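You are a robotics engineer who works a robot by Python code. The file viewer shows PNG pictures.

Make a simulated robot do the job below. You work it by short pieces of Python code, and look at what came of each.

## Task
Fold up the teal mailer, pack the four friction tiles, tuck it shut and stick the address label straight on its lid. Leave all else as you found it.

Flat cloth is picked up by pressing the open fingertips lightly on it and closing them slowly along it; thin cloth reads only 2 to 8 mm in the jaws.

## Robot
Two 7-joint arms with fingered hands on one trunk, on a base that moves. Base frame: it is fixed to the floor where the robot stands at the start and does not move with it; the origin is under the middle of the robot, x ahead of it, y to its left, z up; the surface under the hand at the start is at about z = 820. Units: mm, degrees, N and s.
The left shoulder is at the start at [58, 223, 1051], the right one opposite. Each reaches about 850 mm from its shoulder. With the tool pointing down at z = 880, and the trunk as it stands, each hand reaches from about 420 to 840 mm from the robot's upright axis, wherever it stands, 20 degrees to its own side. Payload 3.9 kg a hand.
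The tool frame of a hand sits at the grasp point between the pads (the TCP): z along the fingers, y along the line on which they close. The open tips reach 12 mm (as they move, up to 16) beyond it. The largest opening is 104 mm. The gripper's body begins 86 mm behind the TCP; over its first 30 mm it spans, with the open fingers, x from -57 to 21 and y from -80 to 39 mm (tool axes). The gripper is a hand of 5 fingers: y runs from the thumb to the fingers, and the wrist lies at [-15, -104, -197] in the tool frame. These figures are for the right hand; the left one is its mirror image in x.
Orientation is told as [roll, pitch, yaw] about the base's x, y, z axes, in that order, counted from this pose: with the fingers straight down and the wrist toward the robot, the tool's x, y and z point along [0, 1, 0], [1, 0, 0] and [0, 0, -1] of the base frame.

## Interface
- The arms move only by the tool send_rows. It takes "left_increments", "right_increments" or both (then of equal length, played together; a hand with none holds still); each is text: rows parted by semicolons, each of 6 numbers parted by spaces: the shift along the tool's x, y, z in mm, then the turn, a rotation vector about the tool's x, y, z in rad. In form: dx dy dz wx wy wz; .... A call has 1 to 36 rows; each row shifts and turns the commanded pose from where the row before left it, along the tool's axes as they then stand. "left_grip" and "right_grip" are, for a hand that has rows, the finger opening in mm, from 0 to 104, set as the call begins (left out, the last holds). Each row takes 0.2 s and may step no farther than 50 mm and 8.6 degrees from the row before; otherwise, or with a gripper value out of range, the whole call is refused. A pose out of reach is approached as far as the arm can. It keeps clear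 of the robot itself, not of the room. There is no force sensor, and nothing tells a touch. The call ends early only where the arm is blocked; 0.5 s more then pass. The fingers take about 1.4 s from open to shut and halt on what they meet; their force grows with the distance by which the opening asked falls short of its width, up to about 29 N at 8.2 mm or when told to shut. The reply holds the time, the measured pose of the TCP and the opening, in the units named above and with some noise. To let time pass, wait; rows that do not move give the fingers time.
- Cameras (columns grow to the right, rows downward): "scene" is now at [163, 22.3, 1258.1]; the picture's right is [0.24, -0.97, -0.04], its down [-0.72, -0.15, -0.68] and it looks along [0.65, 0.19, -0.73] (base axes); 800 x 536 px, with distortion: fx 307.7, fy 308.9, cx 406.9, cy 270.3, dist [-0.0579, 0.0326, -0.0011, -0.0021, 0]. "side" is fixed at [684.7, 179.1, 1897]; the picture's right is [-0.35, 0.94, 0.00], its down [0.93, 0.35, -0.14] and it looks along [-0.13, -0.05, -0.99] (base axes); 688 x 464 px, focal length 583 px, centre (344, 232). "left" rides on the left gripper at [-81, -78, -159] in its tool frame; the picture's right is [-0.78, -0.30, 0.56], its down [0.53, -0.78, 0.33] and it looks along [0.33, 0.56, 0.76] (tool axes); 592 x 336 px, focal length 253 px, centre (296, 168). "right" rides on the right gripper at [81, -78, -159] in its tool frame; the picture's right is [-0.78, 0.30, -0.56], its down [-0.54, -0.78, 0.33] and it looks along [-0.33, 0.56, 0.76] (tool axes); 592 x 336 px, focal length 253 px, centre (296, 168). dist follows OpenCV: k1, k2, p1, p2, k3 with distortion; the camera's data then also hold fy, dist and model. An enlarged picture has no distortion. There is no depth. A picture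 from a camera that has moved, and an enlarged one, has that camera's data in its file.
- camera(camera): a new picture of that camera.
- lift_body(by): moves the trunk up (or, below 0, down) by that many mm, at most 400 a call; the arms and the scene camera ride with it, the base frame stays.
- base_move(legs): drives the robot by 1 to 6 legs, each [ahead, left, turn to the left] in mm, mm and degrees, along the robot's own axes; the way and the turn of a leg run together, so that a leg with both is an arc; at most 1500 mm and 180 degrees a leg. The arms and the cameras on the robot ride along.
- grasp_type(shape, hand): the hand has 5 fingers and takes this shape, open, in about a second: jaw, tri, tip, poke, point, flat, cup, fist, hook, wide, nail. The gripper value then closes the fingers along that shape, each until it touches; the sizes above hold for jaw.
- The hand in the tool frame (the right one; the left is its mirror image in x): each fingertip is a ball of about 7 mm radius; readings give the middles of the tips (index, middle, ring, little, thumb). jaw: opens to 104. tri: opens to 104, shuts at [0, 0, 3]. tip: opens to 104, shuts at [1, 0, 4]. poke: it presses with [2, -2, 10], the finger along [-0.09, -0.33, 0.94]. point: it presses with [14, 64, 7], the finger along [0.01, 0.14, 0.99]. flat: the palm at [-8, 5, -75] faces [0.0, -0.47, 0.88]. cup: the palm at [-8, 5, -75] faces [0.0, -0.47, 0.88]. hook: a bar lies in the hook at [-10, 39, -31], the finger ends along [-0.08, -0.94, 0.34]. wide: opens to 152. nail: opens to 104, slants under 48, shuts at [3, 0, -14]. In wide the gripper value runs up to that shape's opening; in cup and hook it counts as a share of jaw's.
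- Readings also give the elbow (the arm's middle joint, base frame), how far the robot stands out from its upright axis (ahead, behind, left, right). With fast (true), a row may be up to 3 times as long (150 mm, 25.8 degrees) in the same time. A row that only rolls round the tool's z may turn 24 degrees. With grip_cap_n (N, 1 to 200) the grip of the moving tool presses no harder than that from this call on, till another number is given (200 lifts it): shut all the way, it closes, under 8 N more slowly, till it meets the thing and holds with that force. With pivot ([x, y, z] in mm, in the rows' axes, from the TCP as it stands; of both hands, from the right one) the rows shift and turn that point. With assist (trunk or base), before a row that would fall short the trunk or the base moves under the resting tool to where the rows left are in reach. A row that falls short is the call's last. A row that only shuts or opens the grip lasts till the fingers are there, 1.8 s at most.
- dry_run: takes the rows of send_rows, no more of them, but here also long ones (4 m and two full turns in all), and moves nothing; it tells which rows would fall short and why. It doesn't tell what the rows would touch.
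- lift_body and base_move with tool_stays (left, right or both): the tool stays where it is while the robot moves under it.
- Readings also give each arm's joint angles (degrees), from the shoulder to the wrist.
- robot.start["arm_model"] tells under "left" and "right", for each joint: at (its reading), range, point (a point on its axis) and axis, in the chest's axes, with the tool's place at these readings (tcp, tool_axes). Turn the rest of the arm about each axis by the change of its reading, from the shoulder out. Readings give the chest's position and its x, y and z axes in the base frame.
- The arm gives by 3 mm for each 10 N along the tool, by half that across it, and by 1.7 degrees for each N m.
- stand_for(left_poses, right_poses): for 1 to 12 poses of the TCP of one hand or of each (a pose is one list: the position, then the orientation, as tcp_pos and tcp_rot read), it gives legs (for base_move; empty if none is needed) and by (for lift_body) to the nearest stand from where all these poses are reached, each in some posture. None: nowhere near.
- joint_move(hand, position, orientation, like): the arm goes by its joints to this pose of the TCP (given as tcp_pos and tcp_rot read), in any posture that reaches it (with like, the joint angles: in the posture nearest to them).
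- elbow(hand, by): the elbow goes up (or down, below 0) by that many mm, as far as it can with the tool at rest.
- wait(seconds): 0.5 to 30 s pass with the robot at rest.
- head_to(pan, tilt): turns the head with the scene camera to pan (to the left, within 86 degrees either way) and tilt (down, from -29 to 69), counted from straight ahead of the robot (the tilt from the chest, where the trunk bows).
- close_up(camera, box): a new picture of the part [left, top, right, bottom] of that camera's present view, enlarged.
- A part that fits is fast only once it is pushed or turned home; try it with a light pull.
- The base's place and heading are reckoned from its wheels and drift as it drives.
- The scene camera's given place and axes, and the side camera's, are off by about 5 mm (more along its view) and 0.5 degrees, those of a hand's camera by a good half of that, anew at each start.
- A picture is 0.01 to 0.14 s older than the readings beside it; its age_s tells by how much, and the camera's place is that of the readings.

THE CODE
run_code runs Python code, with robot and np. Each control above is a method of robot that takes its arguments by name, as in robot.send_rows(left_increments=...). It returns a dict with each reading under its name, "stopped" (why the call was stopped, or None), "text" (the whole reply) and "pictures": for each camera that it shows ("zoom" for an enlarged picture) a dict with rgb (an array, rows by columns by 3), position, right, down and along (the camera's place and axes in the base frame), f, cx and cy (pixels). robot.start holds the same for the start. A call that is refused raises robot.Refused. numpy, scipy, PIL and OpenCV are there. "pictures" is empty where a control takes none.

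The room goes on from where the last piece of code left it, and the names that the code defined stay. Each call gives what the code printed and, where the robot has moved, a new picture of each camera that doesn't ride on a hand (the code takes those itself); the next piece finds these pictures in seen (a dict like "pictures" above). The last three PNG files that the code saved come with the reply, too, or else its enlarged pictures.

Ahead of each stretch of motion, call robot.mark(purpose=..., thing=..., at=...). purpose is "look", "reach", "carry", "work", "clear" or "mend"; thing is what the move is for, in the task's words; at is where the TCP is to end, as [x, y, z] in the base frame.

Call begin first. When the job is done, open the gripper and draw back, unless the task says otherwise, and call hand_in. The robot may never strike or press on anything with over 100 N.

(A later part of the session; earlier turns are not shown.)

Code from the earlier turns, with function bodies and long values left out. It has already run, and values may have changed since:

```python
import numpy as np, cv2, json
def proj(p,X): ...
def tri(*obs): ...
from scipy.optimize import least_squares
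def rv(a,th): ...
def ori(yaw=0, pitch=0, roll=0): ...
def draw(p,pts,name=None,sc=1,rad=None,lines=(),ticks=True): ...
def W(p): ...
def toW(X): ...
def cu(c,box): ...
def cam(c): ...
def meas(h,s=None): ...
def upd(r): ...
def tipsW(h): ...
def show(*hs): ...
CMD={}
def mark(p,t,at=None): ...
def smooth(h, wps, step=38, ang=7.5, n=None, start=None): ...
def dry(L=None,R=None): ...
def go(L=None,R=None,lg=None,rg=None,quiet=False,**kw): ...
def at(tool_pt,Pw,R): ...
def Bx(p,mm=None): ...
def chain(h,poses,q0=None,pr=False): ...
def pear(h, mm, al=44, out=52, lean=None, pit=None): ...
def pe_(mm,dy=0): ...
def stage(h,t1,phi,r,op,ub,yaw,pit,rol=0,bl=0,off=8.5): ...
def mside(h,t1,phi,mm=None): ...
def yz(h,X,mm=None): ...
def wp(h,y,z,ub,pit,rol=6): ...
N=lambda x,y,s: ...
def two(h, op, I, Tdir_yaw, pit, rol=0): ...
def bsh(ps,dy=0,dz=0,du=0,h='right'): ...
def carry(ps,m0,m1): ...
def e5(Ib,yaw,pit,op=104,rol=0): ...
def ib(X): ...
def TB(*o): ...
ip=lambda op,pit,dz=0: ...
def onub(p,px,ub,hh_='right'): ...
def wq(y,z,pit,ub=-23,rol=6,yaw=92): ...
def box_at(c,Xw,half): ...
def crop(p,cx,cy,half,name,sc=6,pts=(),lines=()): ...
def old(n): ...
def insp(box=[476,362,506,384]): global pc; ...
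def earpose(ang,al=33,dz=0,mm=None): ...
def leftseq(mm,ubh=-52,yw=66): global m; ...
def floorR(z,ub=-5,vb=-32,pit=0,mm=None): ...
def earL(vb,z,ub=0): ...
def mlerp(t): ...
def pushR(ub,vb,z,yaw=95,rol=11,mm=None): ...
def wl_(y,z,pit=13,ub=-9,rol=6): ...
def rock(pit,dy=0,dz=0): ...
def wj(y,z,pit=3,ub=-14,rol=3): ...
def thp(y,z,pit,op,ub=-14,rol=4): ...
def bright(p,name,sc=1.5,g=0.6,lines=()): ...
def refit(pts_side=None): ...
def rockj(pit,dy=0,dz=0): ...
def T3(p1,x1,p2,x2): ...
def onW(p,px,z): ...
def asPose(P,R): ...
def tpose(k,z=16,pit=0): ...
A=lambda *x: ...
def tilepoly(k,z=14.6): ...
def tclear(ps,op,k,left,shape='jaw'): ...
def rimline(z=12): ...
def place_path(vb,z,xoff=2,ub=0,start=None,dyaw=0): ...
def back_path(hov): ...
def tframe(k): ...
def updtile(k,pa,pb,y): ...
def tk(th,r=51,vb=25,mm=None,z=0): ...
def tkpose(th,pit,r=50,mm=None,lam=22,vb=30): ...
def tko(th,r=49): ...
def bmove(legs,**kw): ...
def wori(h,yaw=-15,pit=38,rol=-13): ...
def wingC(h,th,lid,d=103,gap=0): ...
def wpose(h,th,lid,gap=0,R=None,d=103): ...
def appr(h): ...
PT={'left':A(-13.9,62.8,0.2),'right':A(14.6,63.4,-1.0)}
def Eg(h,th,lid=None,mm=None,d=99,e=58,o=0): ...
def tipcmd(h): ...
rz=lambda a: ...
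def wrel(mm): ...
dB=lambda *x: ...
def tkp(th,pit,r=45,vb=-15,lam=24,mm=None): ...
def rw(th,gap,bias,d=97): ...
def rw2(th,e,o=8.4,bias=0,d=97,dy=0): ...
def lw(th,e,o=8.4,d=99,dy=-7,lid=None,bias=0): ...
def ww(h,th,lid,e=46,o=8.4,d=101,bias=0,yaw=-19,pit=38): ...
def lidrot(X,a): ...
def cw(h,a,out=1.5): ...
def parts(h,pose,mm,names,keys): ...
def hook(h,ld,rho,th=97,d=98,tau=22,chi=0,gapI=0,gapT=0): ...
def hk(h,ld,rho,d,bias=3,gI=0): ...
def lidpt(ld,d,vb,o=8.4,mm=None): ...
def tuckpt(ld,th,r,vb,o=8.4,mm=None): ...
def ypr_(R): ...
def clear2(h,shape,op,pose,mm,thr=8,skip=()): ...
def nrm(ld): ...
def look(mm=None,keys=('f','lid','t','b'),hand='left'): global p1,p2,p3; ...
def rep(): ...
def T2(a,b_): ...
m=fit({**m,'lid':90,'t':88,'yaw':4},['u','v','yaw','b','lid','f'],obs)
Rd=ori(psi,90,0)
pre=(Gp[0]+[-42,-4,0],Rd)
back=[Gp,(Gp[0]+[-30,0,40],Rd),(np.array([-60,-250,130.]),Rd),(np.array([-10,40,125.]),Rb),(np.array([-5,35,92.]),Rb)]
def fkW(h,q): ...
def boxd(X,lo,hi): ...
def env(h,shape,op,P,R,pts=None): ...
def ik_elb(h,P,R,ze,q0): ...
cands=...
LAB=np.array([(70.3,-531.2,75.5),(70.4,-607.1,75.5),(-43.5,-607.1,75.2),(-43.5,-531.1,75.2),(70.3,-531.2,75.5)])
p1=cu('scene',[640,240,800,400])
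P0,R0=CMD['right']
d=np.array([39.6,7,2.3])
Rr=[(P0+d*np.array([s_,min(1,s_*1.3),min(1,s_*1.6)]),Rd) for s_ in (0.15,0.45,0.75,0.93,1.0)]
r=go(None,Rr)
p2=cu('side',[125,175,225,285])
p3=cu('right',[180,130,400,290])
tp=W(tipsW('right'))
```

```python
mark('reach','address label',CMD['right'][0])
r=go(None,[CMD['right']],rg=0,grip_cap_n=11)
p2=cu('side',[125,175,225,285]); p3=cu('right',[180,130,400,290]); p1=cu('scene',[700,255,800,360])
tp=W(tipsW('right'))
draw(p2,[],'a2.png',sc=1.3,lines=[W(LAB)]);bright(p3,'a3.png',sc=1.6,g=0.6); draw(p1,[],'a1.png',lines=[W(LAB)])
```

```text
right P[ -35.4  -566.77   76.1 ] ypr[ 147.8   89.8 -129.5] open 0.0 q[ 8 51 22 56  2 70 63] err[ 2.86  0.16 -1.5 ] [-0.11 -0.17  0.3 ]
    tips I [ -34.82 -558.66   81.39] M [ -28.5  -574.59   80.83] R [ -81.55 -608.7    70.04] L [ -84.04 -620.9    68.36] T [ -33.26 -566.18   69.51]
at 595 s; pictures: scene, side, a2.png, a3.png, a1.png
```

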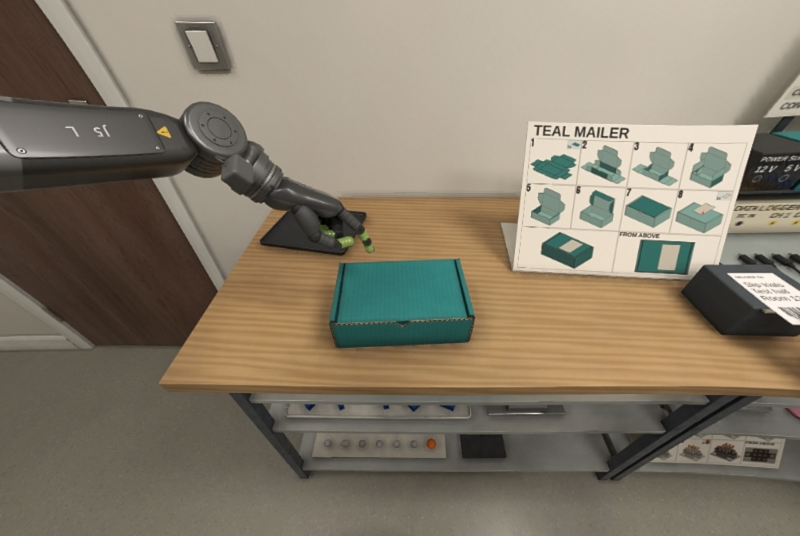

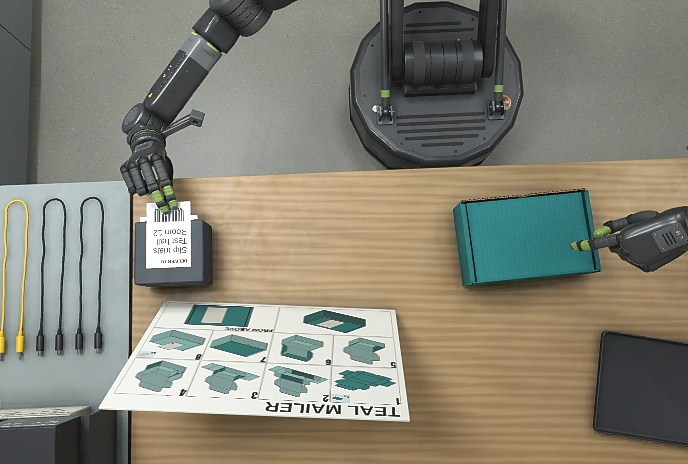

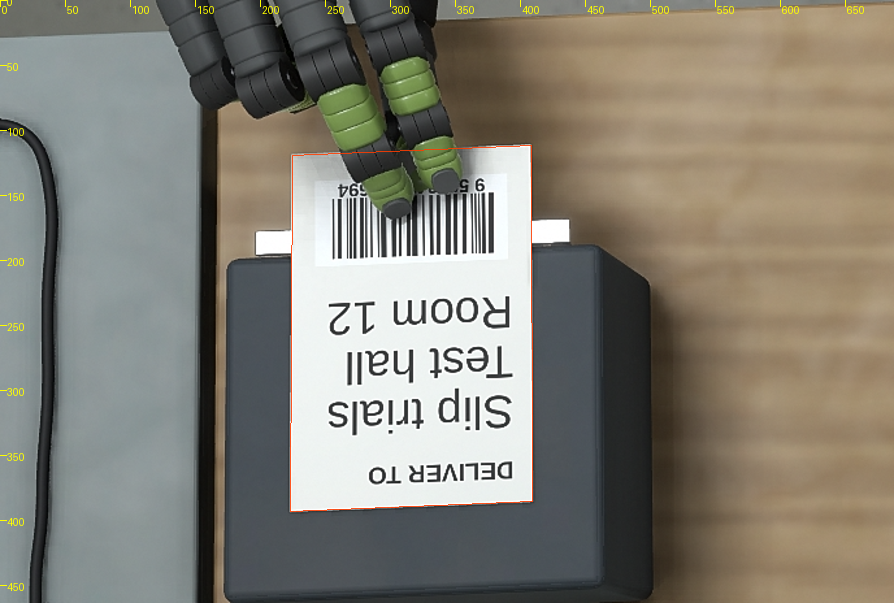

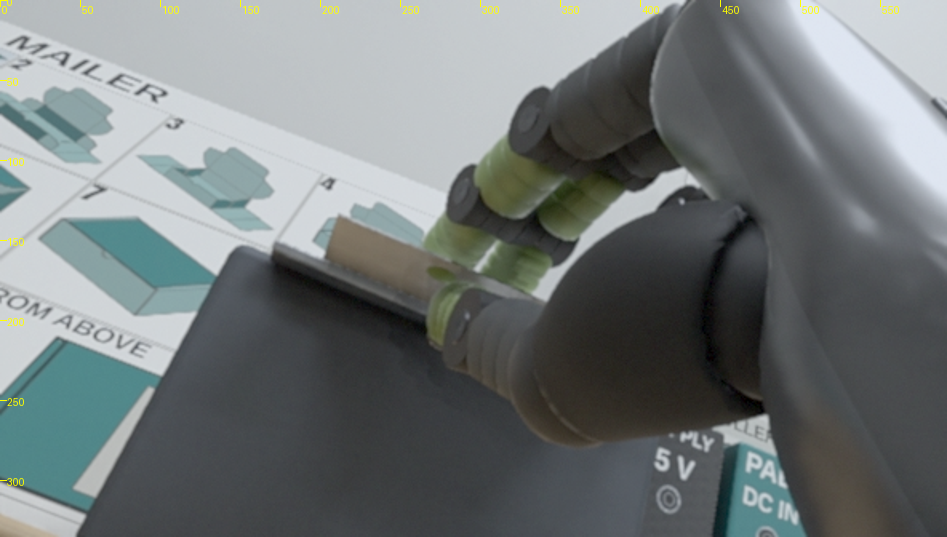

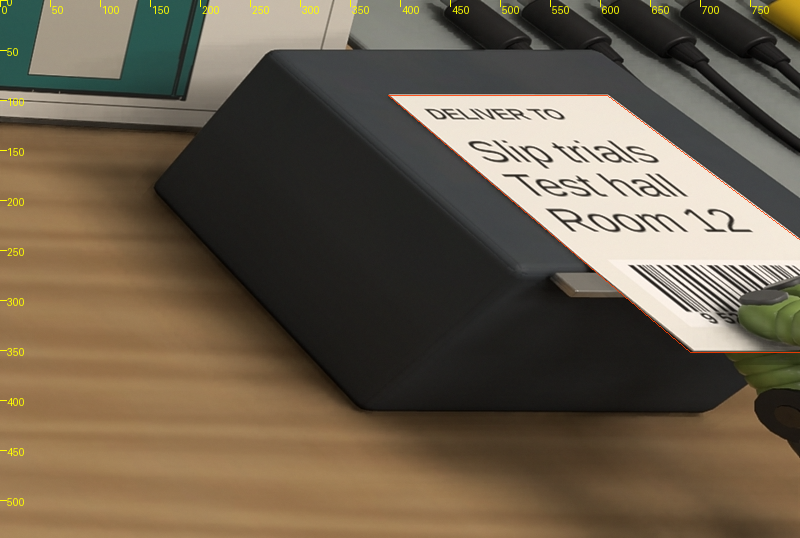

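```python
P0,R0=CMD['right']; Mg=meas('right')
Rr=[(P0+np.array(d_),Rd) for d_ in ((-0.5,0,2),(-2,0,6),(-5,0,12),(-9,0,19),(-12,0,25))]
mark('work','address label (peel it off the dispenser)',Rr[-1][0])
r=go(None,Rr)
p2=cu('side',[105,165,225,295]); p3=cu('right',[180,130,400,290]); p1=cu('scene',[680,245,800,360])
draw(p2,[],'a2.png',sc=1.3,lines=[W(LAB)]);bright(p3,'a3.png',sc=1.6,g=0.6); draw(p1,[],'a1.png',lines=[W(LAB)])
```

```text
right P[ -47.61 -567.17  102.  ] ypr[18.3 90.   0. ] open 0.0 q[ 2 52 27 62  3 66 64] err[ 2.65 -0.24 -0.6 ] [-0.  -0.   0.3]
    tips I [ -47.02 -559.07  107.3 ] M [ -41.61 -573.51  105.8 ] R [-101.72 -610.87   97.7 ] L [-102.64 -624.34   95.4 ] T [ -46.18 -566.7    96.4 ]
at 596 s; pictures: scene, side, a2.png, a3.png, a1.png
```

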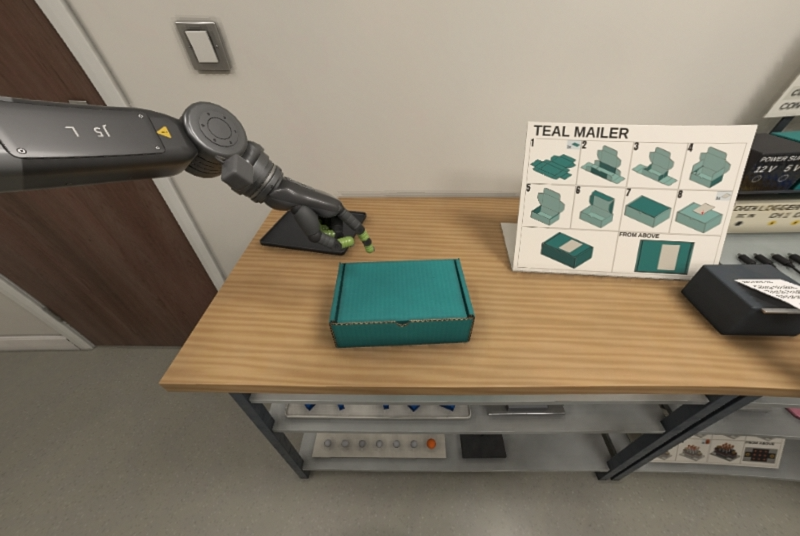

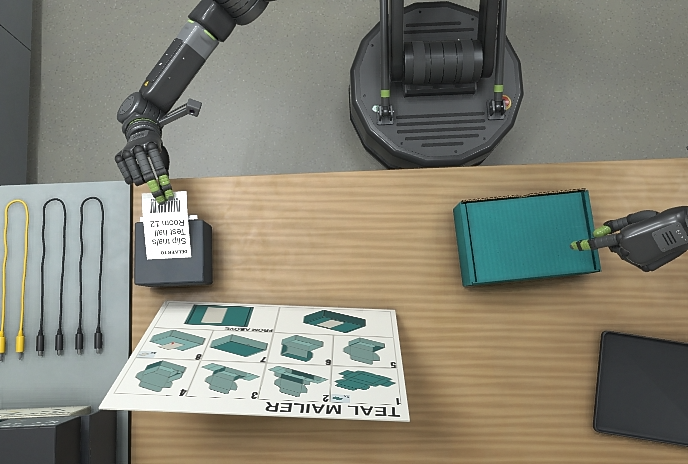

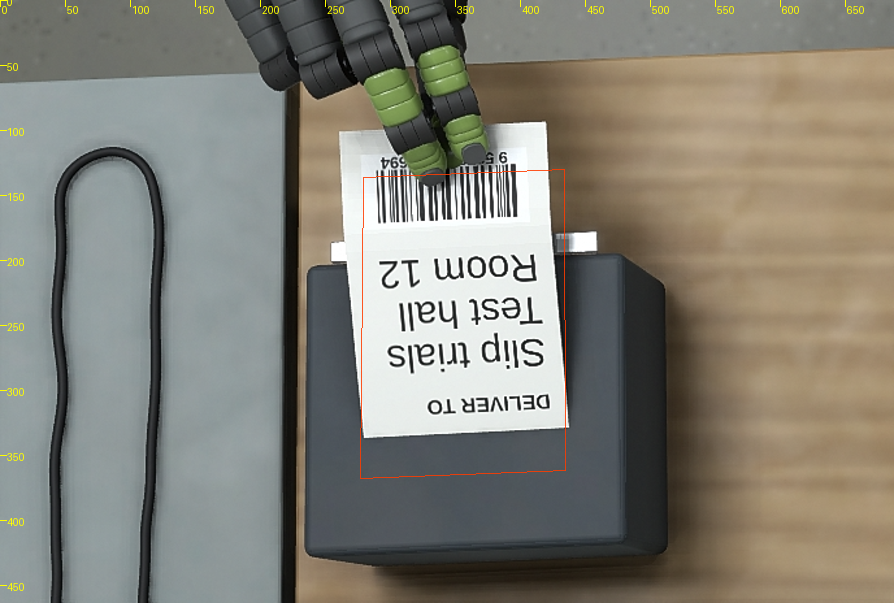

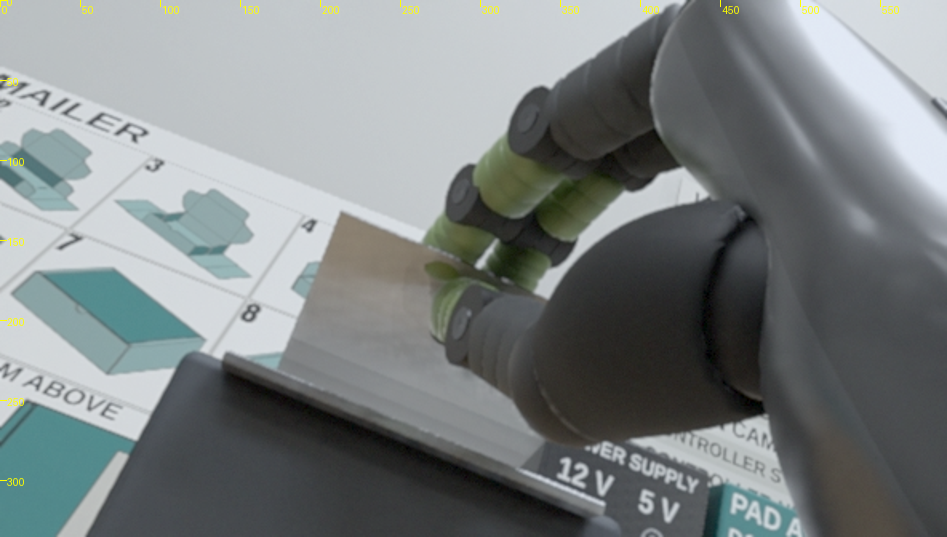

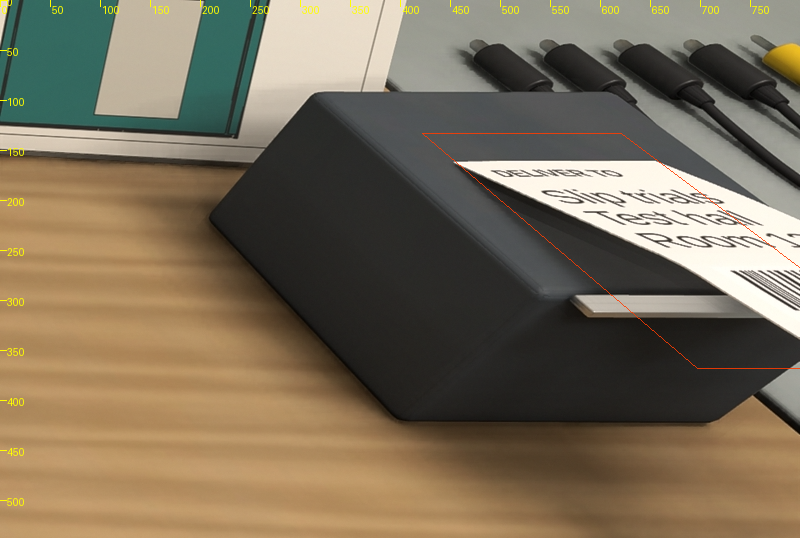

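```python
Rh=rv([0,0,1],m['yaw'])@Rd
hov=(Bx([-58,-22,182]),Rh)
Rr=smooth('right',[(np.array([-54,-563,140.]),Rd),(np.array([-52,-510,178.]),Rd),(np.array([-30,-250,188.]),Rd),(hov[0]+[0,-50,3],Rh),hov],step=36)
for (P,R),(qq,e) in list(zip(Rr,chain('right',Rr)))[::2]: print('      row',P.round(),qq.round(),round(e,1),fkW('right',qq)[2][3].round(),*env('right','tri',0,P,R,fkW('right',qq)[2]).values())
txt=dry(None,Rr); print(len(Rr),txt[:200])
```

```text
row [ -53. -566.  123.] [-1. 52. 30. 67.  4. 63. 65.] 0.0 [-472. -452.   39.] wrist62 T41 cam496 M189
      row [ -53. -526.  174.] [-8. 51. 37. 84.  4. 50. 66.] 0.0 [-497. -450.   40.] wrist94 T85 cam460 M188
      row [ -49. -462.  182.] [-10.  46.  36.  98.   3.  40.  63.] 0.0 [-510. -432.   20.] fore96 T100 cam402 M185
      row [ -43. -395.  185.] [ -8.  41.  32. 110.   1.  30.  59.] 0.0 [-512. -411.   -1.] fore93 L127 cam340 M179
      row [ -36. -325.  187.] [ -5.  36.  25. 120.  -2.  20.  54.] 0.0 [-503. -387.  -24.] fore89 palm162 T278 M172
      row [ -30. -255.  188.] [ -1.  30.  16. 127.  -6.  12.  49.] 0.0 [-485. -356.  -48.] fore84 palm208 T214 M166
      row [ -25. -187.  188.] [  4.  24.   5. 131. -11.   5.  43.] 0.0 [-463. -322.  -67.] fore79 fore256 T156 M160
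      row [ -19. -119.  187.] [  9.  17.  -6. 131. -17.   0.  38.] 0.0 [-441. -278.  -83.] fore73 fore306 T106 M159
      row [-15. -52. 186.] [ 12.   8. -15. 129. -23.  -2.  32.] 0.0 [-425. -225.  -93.] fore68 fore361 T80 M184
      row [-14.  16. 183.] [ 12.  -2. -23. 125. -29.  -2.  26.] 0.0 [-422. -163.  -94.] fore65 fore421 wrist77 L221
20 every row is in reach
right fingertips at the last pose, as now bent (base frame): [[399.0, 408.0, 1005.0], [411.0, 398.0, 1004.0], [373.0, 337.0, 995.0], [378.0, 325.0, 994.0], [404.0, 402.0, 994.0]]
at 596 s; pictures: scene, side
```

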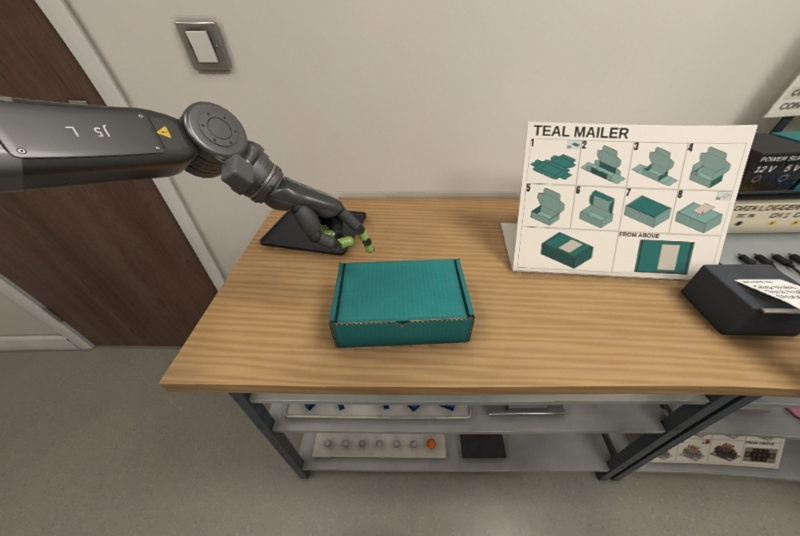

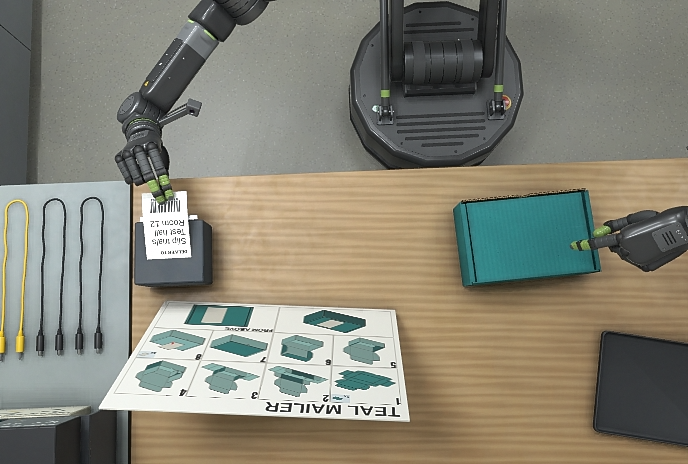

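```python
mark('carry','address label',hov[0])
r=go(None,Rr)
p1=cu('scene',[320,200,520,345]); p2=cu('side',[430,150,630,305]); p3=cam('left'); p4=cam('right')
draw(p1,[],'a1.png',sc=1.3);draw(p2,[],'a2.png',sc=1.5);draw(p3,[],'a3.png',sc=1.8)
```

```text
right P[-12.13  35.15 179.3 ] ypr[ 79.6  89.7 -58.4] open 0.2 q[ 12  -5 -24 124 -25  -1  20] err[ 1.75  0.05 -2.7 ] [-0.3   0.05 -0.  ]
    tips I [-11.95  43.29 184.56] M [ -6.06  27.54 182.53] R [-63.97 -11.26 175.29] L [-64.2  -24.77 173.06] T [-10.73  35.66 173.7 ]
at 601 s; pictures: scene, side, a1.png, a2.png, a3.png
```

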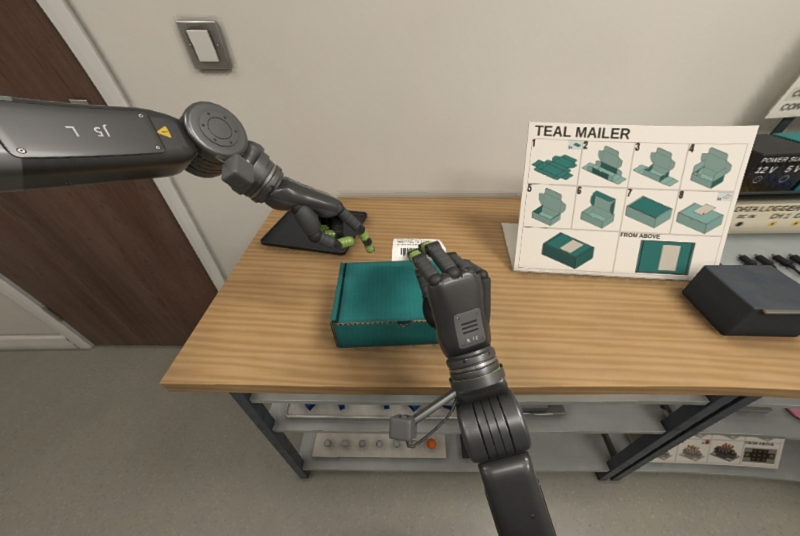

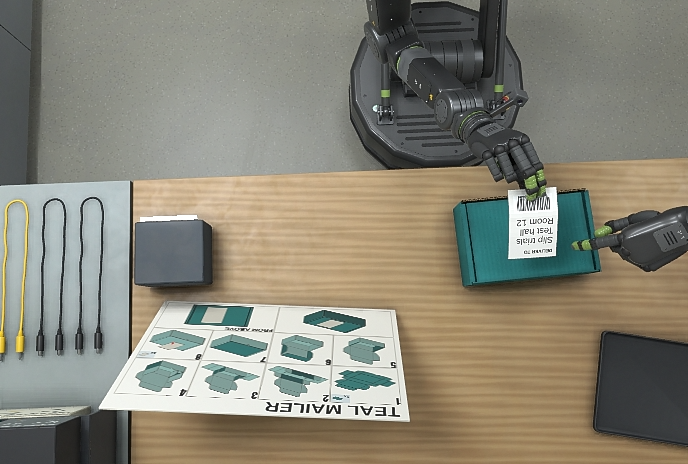

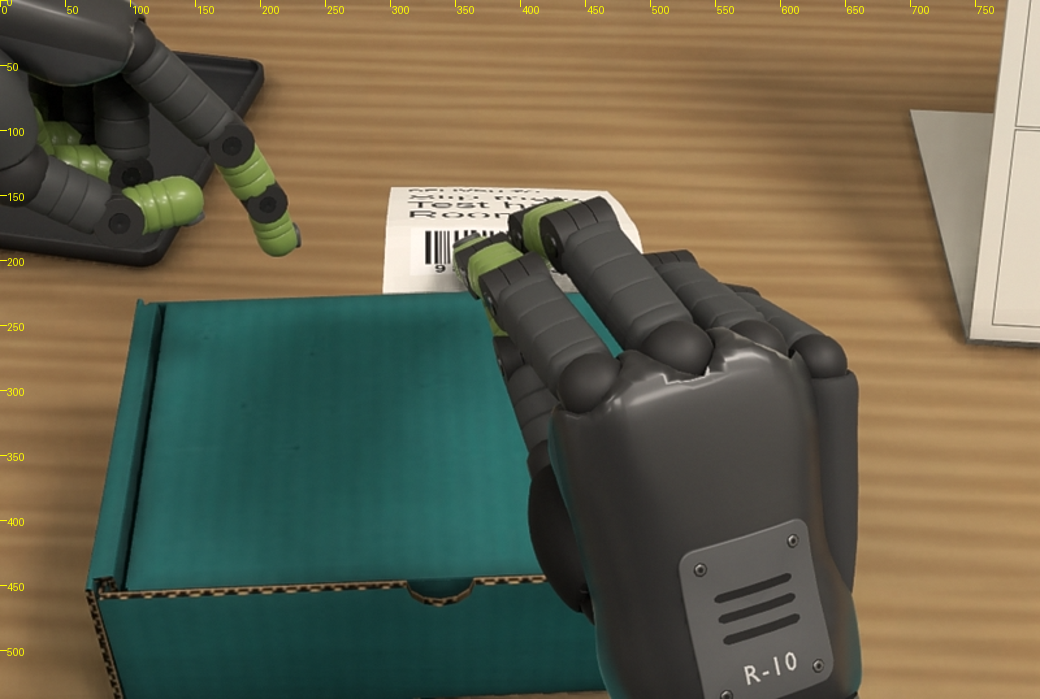

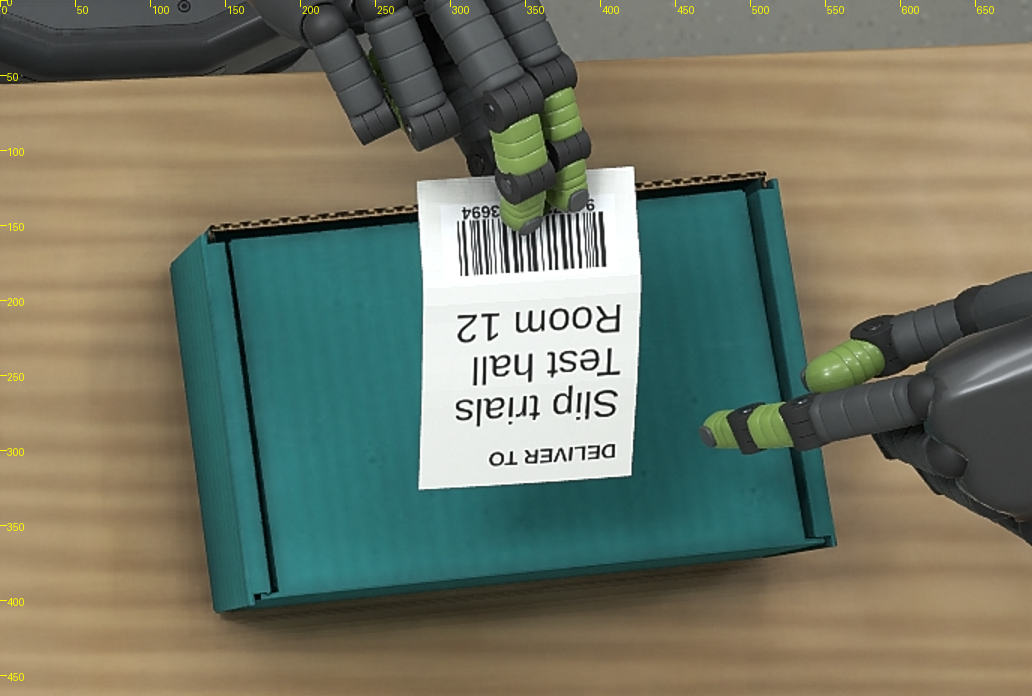

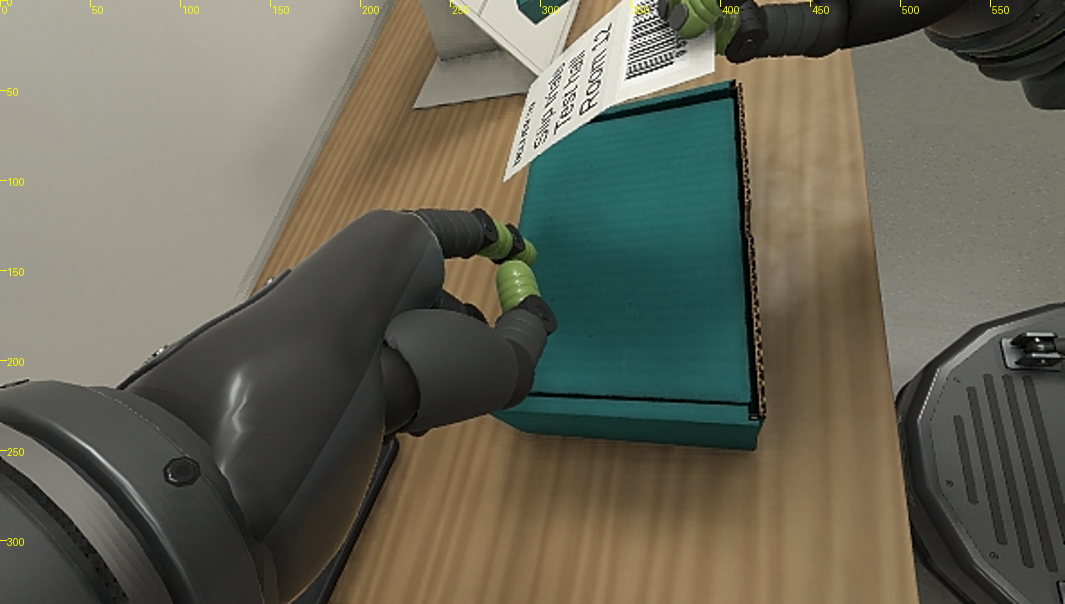

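```python
def T3(*a):
    X,res=tri(*[(p,np.array(px)/s_) for p,px,s_ in a]); return toW(X),np.round(res,1)
C_={}
for n_,a in {'FL':[(p2,(631,475),1.5),(p1,(391,187),1.3),(p3,(504,181),1.8)],'FR':[(p2,(419,489),1.5),(p1,(607,191),1.3),(p3,(529,93),1.8)],'NL':[(p2,(634,167),1.5),(p1,(383,293),1.3),(p3,(714,71),1.8)],'CL':[(p2,(640,275),1.5),(p3,(621,102),1.8)]}.items():
    X,res=T3(*a); C_[n_]=X; print(n_,ib(X),res)
print('NR',ib(onW(p2,np.array((417,181))/1.5,C_['NL'][2])))
print('TCP',ib(meas('right')[0]),'thumb',ib(tipsW('right')[4]))
zz=cu('right',[140,120,400,330]); bright(zz,'a1.png',sc=1.6,g=0.6)
print('lid edges in this side picture',[ib(onW(p2,np.array(a)/1.5,z)) for a,z in [((277,592),69),((806,538),69),((231,239),66),((745,190),66)]])
```

```text
FL [ 41.   11.9 143.1] [0.5 0.7 0.4]
FR [ 40.3 -62.8 137.2] [2.1 2.2 2.7]
NL [-63.1  14.1 181.7] [1.1 0.9 1.2]
CL [-26.9  13.2 176.6] [0.5 0.5]
NR [-66.3 -61.6 181.7]
TCP [-56.2 -22.  179.3] thumb [-54.8 -21.6 173.7]
lid edges in this side picture [array([  67.9, -102.4,   69. ]), array([ 66.9, 104.1,  69. ]), array([ -71.6, -102. ,   66. ]), array([-71.7, 102.8,  66. ])]
at 601 s; pictures: a1.png
```

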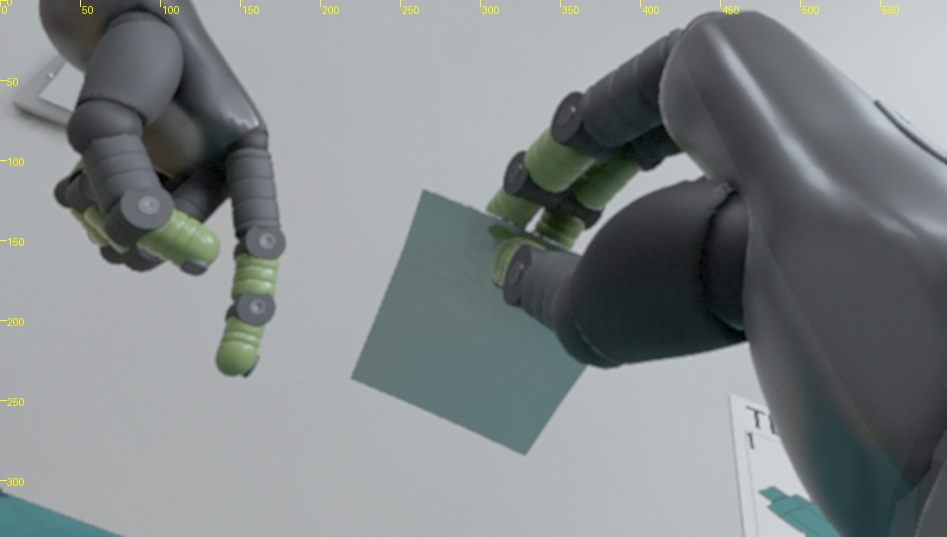

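```python
def labpts(x):
    u,v,z,yw,ro,a1,fx,fz,hw=x
    R_=rv([0,0,1],m['yaw']+yw)@rv([1,0,0],ro); O=Bx([u,v,z]); c=np.array([37*np.cos(np.radians(a1)),0,-37*np.sin(np.radians(a1))]); f=np.array([fx,0,fz]); y=np.array([0,hw,0])
    return {k:O+R_@p for k,p in {'NL':y,'NR':-y,'CL':c+y,'CR':c-y,'FL':f+y,'FR':f-y}.items()}
def labfit(ob,x0=(-64,-24,181,0,0,6,105,-39,38)):
    def f(x):
        Pp=labpts(x); out=[]
        for k,p,px,s_ in ob:
            X=W(Pp[k]); out+=list((proj(p,X)[0]-np.array(px)/s_)*((X-p['position'])@p['along'])/p['f'])
        return np.r_[out,0.02*(x-np.array(x0))]
    s=least_squares(f,np.array(x0,float),loss='soft_l1',f_scale=1.0); print('u v z yaw roll a1 fx fz hw',s.x.round(1),'res',np.linalg.norm(s.fun[:2*len(ob)].reshape(-1,2),axis=1).round(1)); return s.x
ob=[('FL',p2,(631,475),1.5),('FR',p2,(419,489),1.5),('NL',p2,(634,167),1.5),('NR',p2,(417,181),1.5),('CL',p2,(640,275),1.5),('CR',p2,(423,289),1.5),
('FL',p3,(504,181),1.8),('FR',p3,(529,93),1.8),('NL',p3,(714,71),1.8),('CL',p3,(621,102),1.8),('NL',p1,(383,293),1.3),
('NL',zz,(423,189),1.6),('FL',zz,(351,378),1.6),('FR',zz,(525,455),1.6)]
xl=labfit(ob); print({k:ib(v) for k,v in labpts(xl).items()})
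```

```text
u v z yaw roll a1 fx fz hw [-64.7 -23.6 180.7  -1.8   2.    8.6 104.7 -37.7  37.6] res [0.2 0.7 0.8 0.8 0.6 0.3 0.8 6.9 1.9 0.4 0.8 1.3 1.  0.6]
{'NL': array([-63.5,  13.9, 182. ]), 'NR': array([-65.9, -61.2, 179.4]), 'CL': array([-27. ,  13. , 176.5]), 'CR': array([-29.4, -62.2, 173.9]), 'FL': array([ 41.2,  11.9, 144.3]), 'FR': array([ 38.8, -63.2, 141.7])}
at 601 s; pictures: none, as the robot has not moved
```

```python
RB=rv([0,0,1],m['yaw'])
N0=Bx(xl[:3]); Rl0=RB@rv([0,0,1],xl[3])@rv([1,0,0],xl[4]); C0=(CMD['right'][0].copy(),CMD['right'][1].copy())
def labpose(nu,nv,nz,pitch=0,yw=0,ro=0):
    D=RB@rv([0,0,1],yw)@rv([1,0,0],ro)@rv([0,1,0],pitch)@Rl0.T
    return (Bx([nu,nv,nz])+D@(C0[0]-N0),D@C0[1])
a=labpose(-50.5,-20,69.5+37.7+9)
Rr=smooth('right',[a],step=16,ang=5)
fin=[labpose(-50.5,-20,107),labpose(-51,-20,99,pitch=14)]
for (P,R),(qq,e) in list(zip(Rr+fin,chain('right',Rr+fin))): print('      row',ib(P),qq.round(),round(e,1),fkW('right',qq)[2][3].round(),*env('right','tri',0,P,R,fkW('right',qq)[2]).values(),'|',clear2('right','tri',0,(P,R),m,thr=12))
txt=dry(None,Rr+fin); print(len(Rr),txt[:200])
zz=cu('left',[260,0,420,110]); bright(zz,'a1.png',sc=1.6,g=1.6)
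```

```text
row [-56.5 -21.6 175. ] [ 11.  -5. -24. 123. -25.   0.  20.] 0.0 [-427. -145.  -94.] fore58 fore437 T69 L231 | 
      row [-53.7 -20.8 162.4] [ 11.  -5. -23. 121. -25.   3.  20.] 0.0 [-431. -147.  -95.] fore48 fore435 T56 L229 | 
      row [-50.9 -20.1 149.7] [ 10.  -5. -23. 119. -25.   5.  20.] 0.0 [-434. -148.  -95.] fore39 fore433 T43 L227 | 
      row [-48.1 -19.3 137.1] [  9.  -5. -22. 118. -25.   8.  20.] 0.0 [-437. -149.  -95.] wrist30 fore431 T30 L226 | 
      row [-45.4 -18.5 124.4] [  9.  -5. -22. 116. -25.  10.  20.] 0.0 [-439. -150.  -95.] wrist20 fore430 T17 L224 | table:wrist7
      row [-43.8 -18.1 117.4] [  9.  -5. -21. 114. -25.  12.  20.] 0.0 [-440. -151.  -95.] wrist14 fore428 T10 L223 | table:wrist-4
      row [-43.8 -18.1 108.2] [  8.  -5. -21. 113. -25.  14.  19.] 0.0 [-445. -149.  -95.] wrist8 fore428 T2 L223 | f:T6 lid:T10 t:T10 table:wrist-13
      row [-44.2 -18.1  98.6] [  9.  -1. -25. 121. -21.  -9.  21.] 0.0 [-439. -169.  -97.] wrist39 fore433 T3 L220 | f:T6 lid:T9 t:T9
6 every row is in reach
right fingertips at the last pose, as now bent (base frame): [[410.0, 418.0, 921.0], [422.0, 406.0, 919.0], [387.0, 346.0, 926.0], [392.0, 334.0, 926.0], [413.0, 411.0, 911.0]]
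at 601 s; pictures: scene, side, a1.png
```

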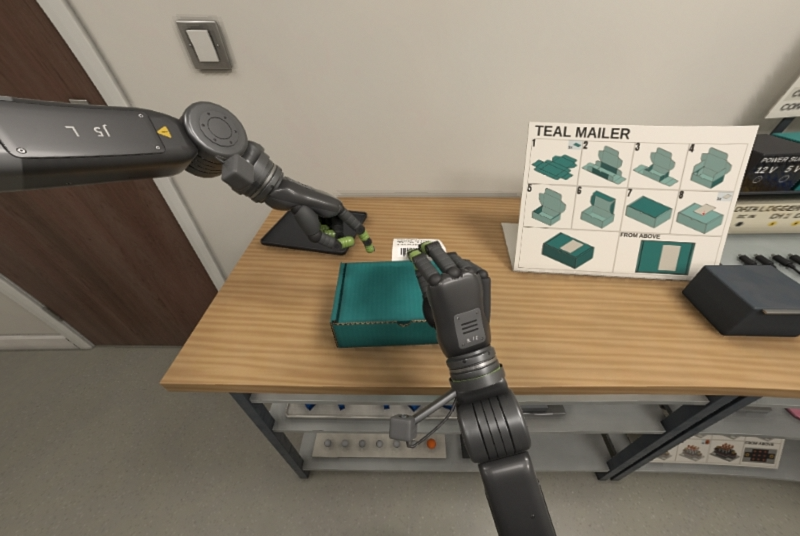

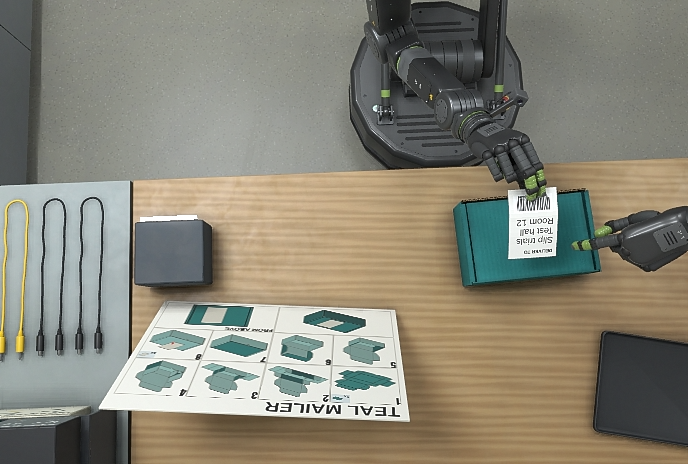

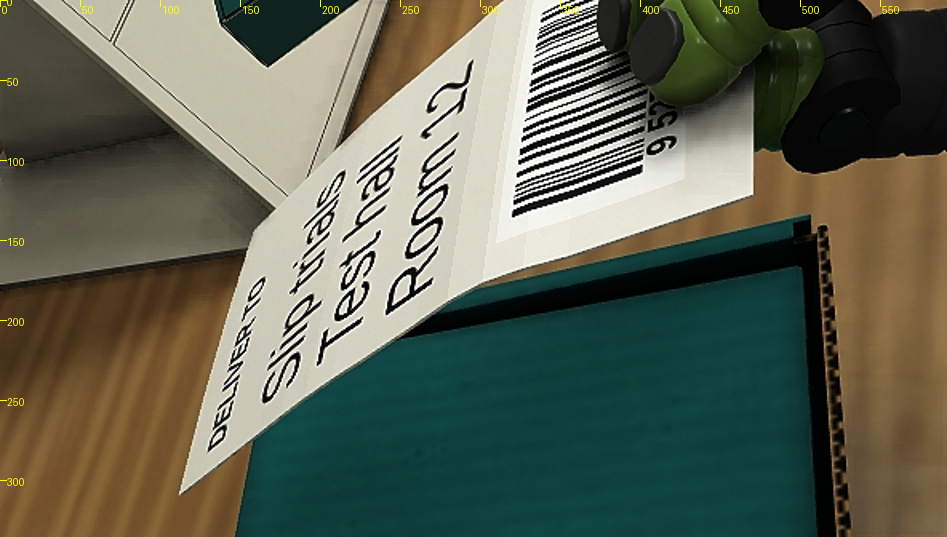

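```python
a=labpose(-44,-20,129,pitch=8)
Rr=smooth('right',[a],step=16,ang=3)
mark('carry','address label',a[0])
r=go(None,Rr)
p1=cu('scene',[330,220,490,340]); p2=cu('side',[450,170,610,300]); p3=cu('left',[200,0,460,190]); p4=cu('right',[140,120,400,330])
draw(p1,[],'a1.png',sc=1.3);draw(p2,[],'a2.png',sc=1.5);draw(p3,[],'a3.png',sc=1.8)
```

```text
right P[  8.23  38.41 127.7 ] ypr[17.1 81.8  6.2] open 0.1 q[ 13   0 -25 120 -36  -6  36] err[ 1.58 -1.72 -1.59] [ 0.04 -0.03  0.13]
    tips I [  8.76  48.68 132.75] M [ 15.84  31.3  129.98] R [-41.85  -9.83 132.3 ] L [-41.87 -23.42 130.55] T [  9.01  39.09 120.49]
at 603 s; pictures: scene, side, a1.png, a2.png, a3.png
```

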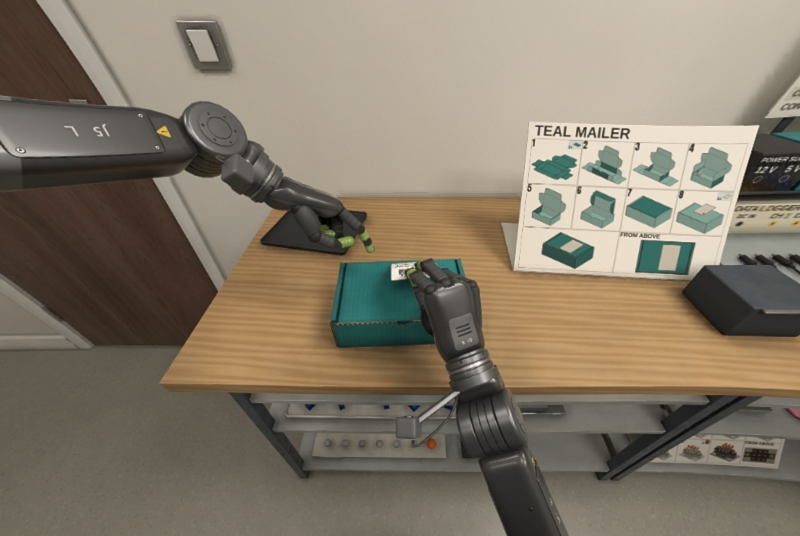

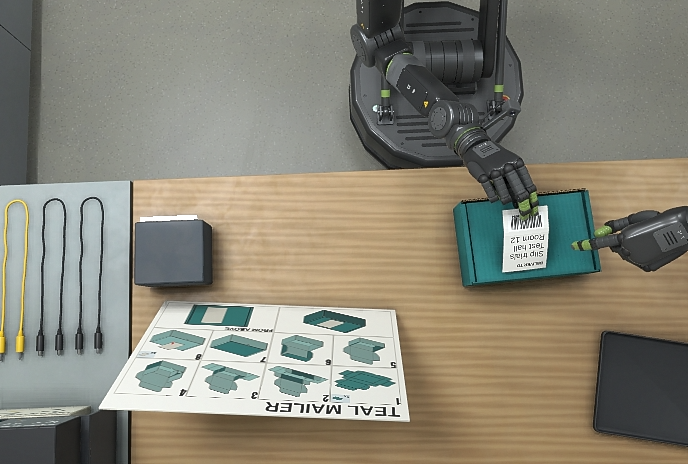

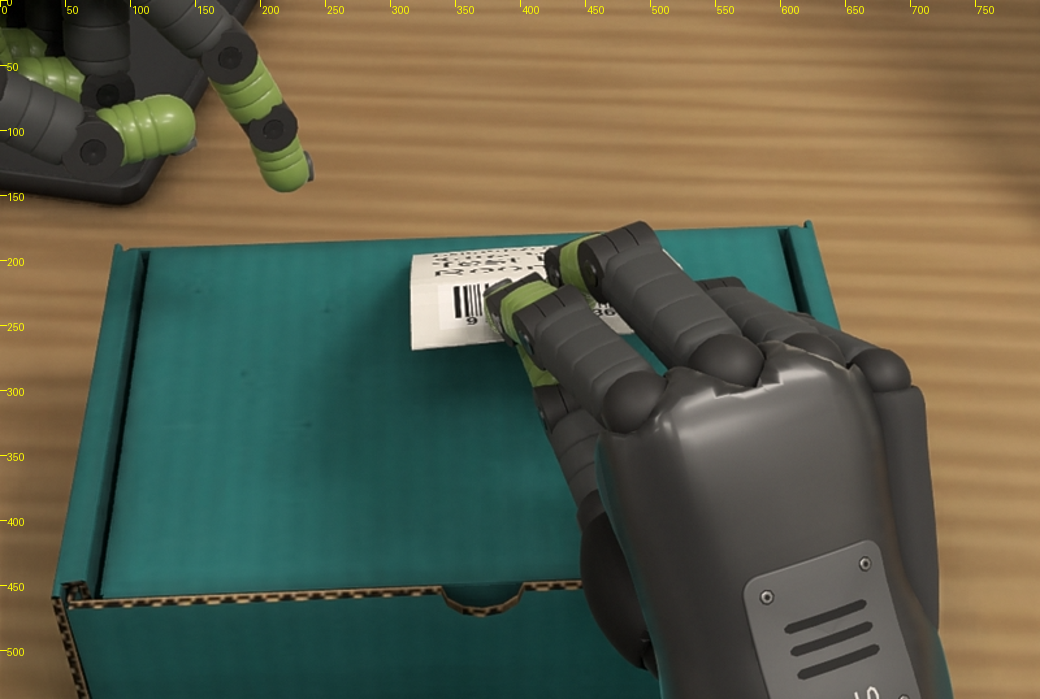

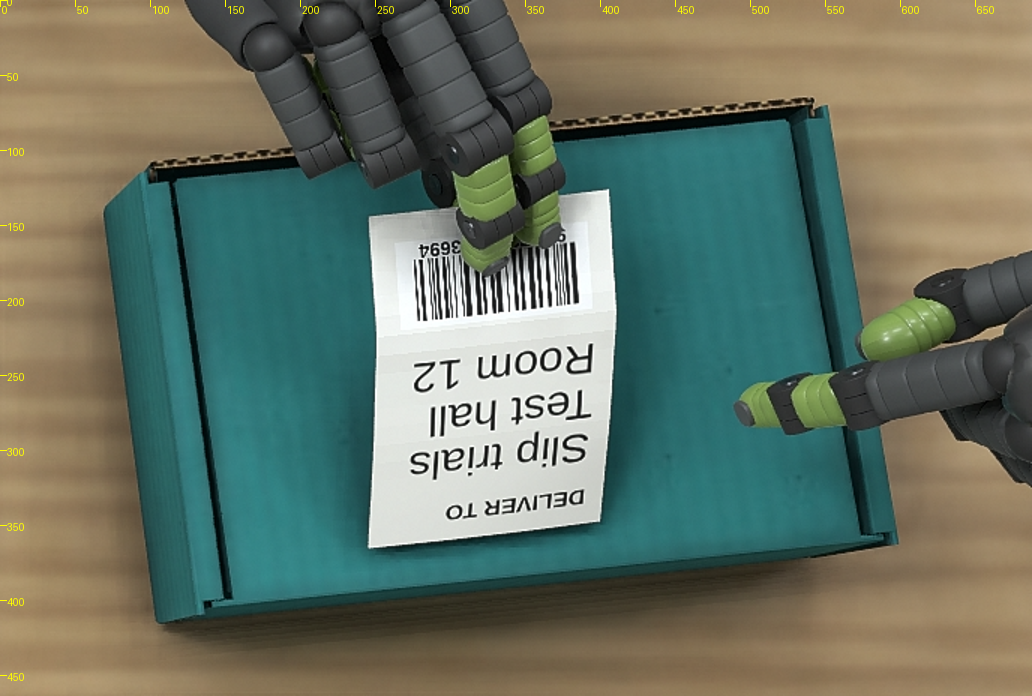

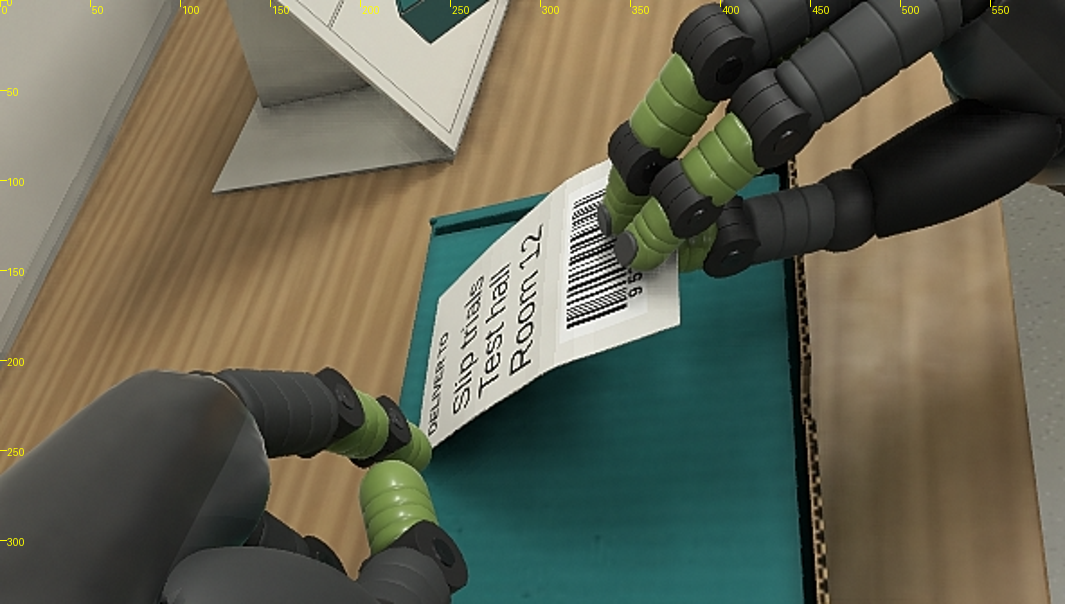

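```python
ob=[('FL',p2,(601,521),1.5),('FR',p2,(369,548),1.5),('NL',p2,(609,190),1.5),('NR',p2,(369,216),1.5),('CL',p2,(617,310),1.5),('CR',p2,(377,337),1.5),
('FR',p3,(439,298),1.8),('NL',p3,(679,324),1.8),('CL',p3,(556,368),1.8),('CR',p3,(565,183),1.8),('NL',p1,(412,350),1.3),('FL',p1,(413,255),1.3)]
x2=labfit(ob,(-44,-20,129,0,0,16,99,-51,38)); print({k:ib(v) for k,v in labpts(x2).items()})
lc=[ib(onW(p2,np.array(a)/1.5,z)) for a,z in [((232,599),69),((862,535),69),((176,181),66),((789,120),66)]]; print(lc)
bright(p4,'a1.png',sc=1.6,g=0.6)
```

```text
u v z yaw roll a1 fx fz hw [-42.8 -21.2 128.    1.2  -1.   15.1  98.5 -51.6  37.7] res [0.4 0.4 1.1 1.3 0.5 0.5 0.8 1.  0.9 2.1 1.  0.9]
{'NL': array([-43.6,  16.5, 127.3]), 'NR': array([-42. , -58.8, 128.7]), 'CL': array([ -7.9,  17. , 117.6]), 'CR': array([ -6.3, -58.2, 119. ]), 'FL': array([55. , 17.6, 75.7]), 'FR': array([ 56.5, -57.7,  77. ])}
[array([  68.1, -102.1,   69. ]), array([ 67.1, 104.1,  69. ]), array([ -70.6, -102.2,   66. ]), array([-71.5, 102.8,  66. ])]
at 603 s; pictures: a1.png
```

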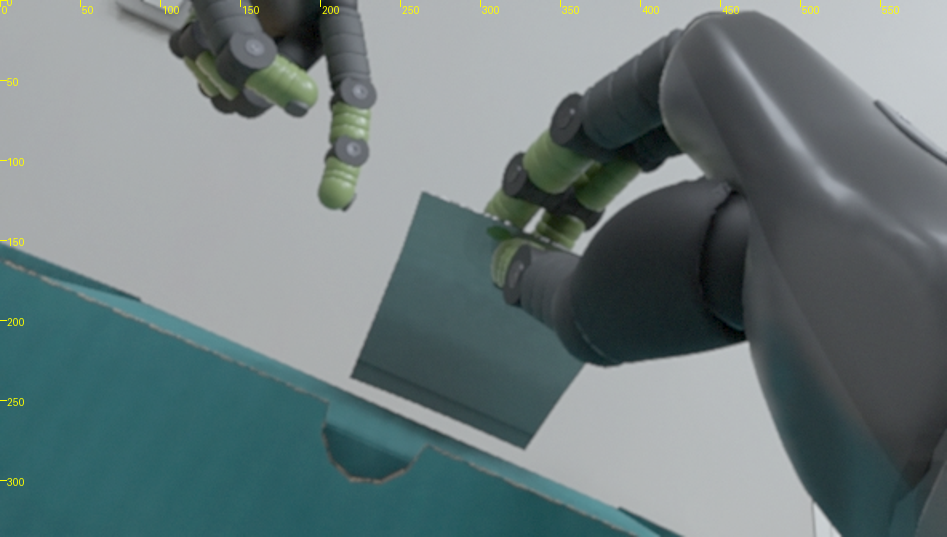

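```python
N0=Bx(x2[:3]); Rl0=RB@rv([0,0,1],x2[3]-0.25)@rv([1,0,0],x2[4]*0.8); C0=(CMD['right'][0].copy(),CMD['right'][1].copy())
Rr=[labpose(-43,-20.3,126.5),labpose(-43.2,-20,123),labpose(-43.8,-20,119.5,0.5),labpose(-46.5,-20,114.5,2),labpose(-49.3,-20,109,4),labpose(-51.3,-20,104.5,5.5),labpose(-52.3,-20,102,6)]
RLp=ori(m['yaw']-60,0,-12)
L=smooth('left',[at(PT['left'],Bx([40,10,118]),RLp),at(PT['left'],Bx([44,-20,94]),RLp)],n=7)
for a,b_ in zip(L,Rr): print(ib(a[0]+a[1]@PT['left']),ib(b_[0]),clear2('right','tri',0,b_,m,thr=12),env('right','tri',0,*b_)['table'])
txt=dry(L,Rr); print(txt[:60])
if txt.startswith('every'):
    mark('carry','address label',Rr[-1][0]); r=go(L,Rr)
    p1=cu('scene',[330,220,490,340]); p2=cu('side',[450,170,610,300]); p3=cu('left',[200,40,460,230]); p4=cu('right',[140,120,400,330])
    draw(p1,[],'a1.png',sc=1.3);draw(p2,[],'a2.png',sc=1.5);draw(p3,[],'a3.png',sc=1.8)
```

```text
[ 29.9  43.4 130.7] [-37.4 -17.4 127.9]  wrist40
[ 34.2  30.5 127. ] [-37.6 -17.1 124.4]  wrist38
[ 37.8  18.4 122.1] [-38.2 -17.1 120.8]  wrist37
[ 40.5   6.9 116.4] [-40.8 -17.1 115.7]  wrist39
[ 42.3  -4.1 108.9] [-43.6 -17.1 110. ]  wrist42
[ 43.5 -14.6  99.6] [-45.6 -17.1 105.3]  wrist44
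[ 44. -20.  94.] [-46.6 -17.1 102.8] f:T11 wrist44
every row is in reach
left fingertips at the last pose, as n
left P[ 66.7  102.68  89.5 ] ypr[-56.6   0.2 -12.1] open 0.0 q[ 129   24 -132   78  -24   42  146] err[ 1.83 -0.13 -1.81] [-0.22 -0.03  0.2 ]
    tips I [90.31 43.15 92.72] M [ 81.17 121.07 143.93] R [ 92.89 131.8  145.06] L [102.27 138.83 147.15] T [ 74.4   71.22 119.45]
right P[ -1.62  40.27 101.5 ] ypr[ 7.9 75.9 14.5] open 0.1 q[ 10   1 -27 122 -40 -11  41] err[ 1.12 -0.39 -1.26] [-0.1   0.02  0.08]
    tips I [ -1.6   50.39 105.48] M [  6.06  33.01 102.93] R [-51.81  -7.09 111.19] L [-52.26 -20.66 109.4 ] T [-1.59 40.98 94.25]
at 605 s; pictures: scene, side, a1.png, a2.png, a3.png
```

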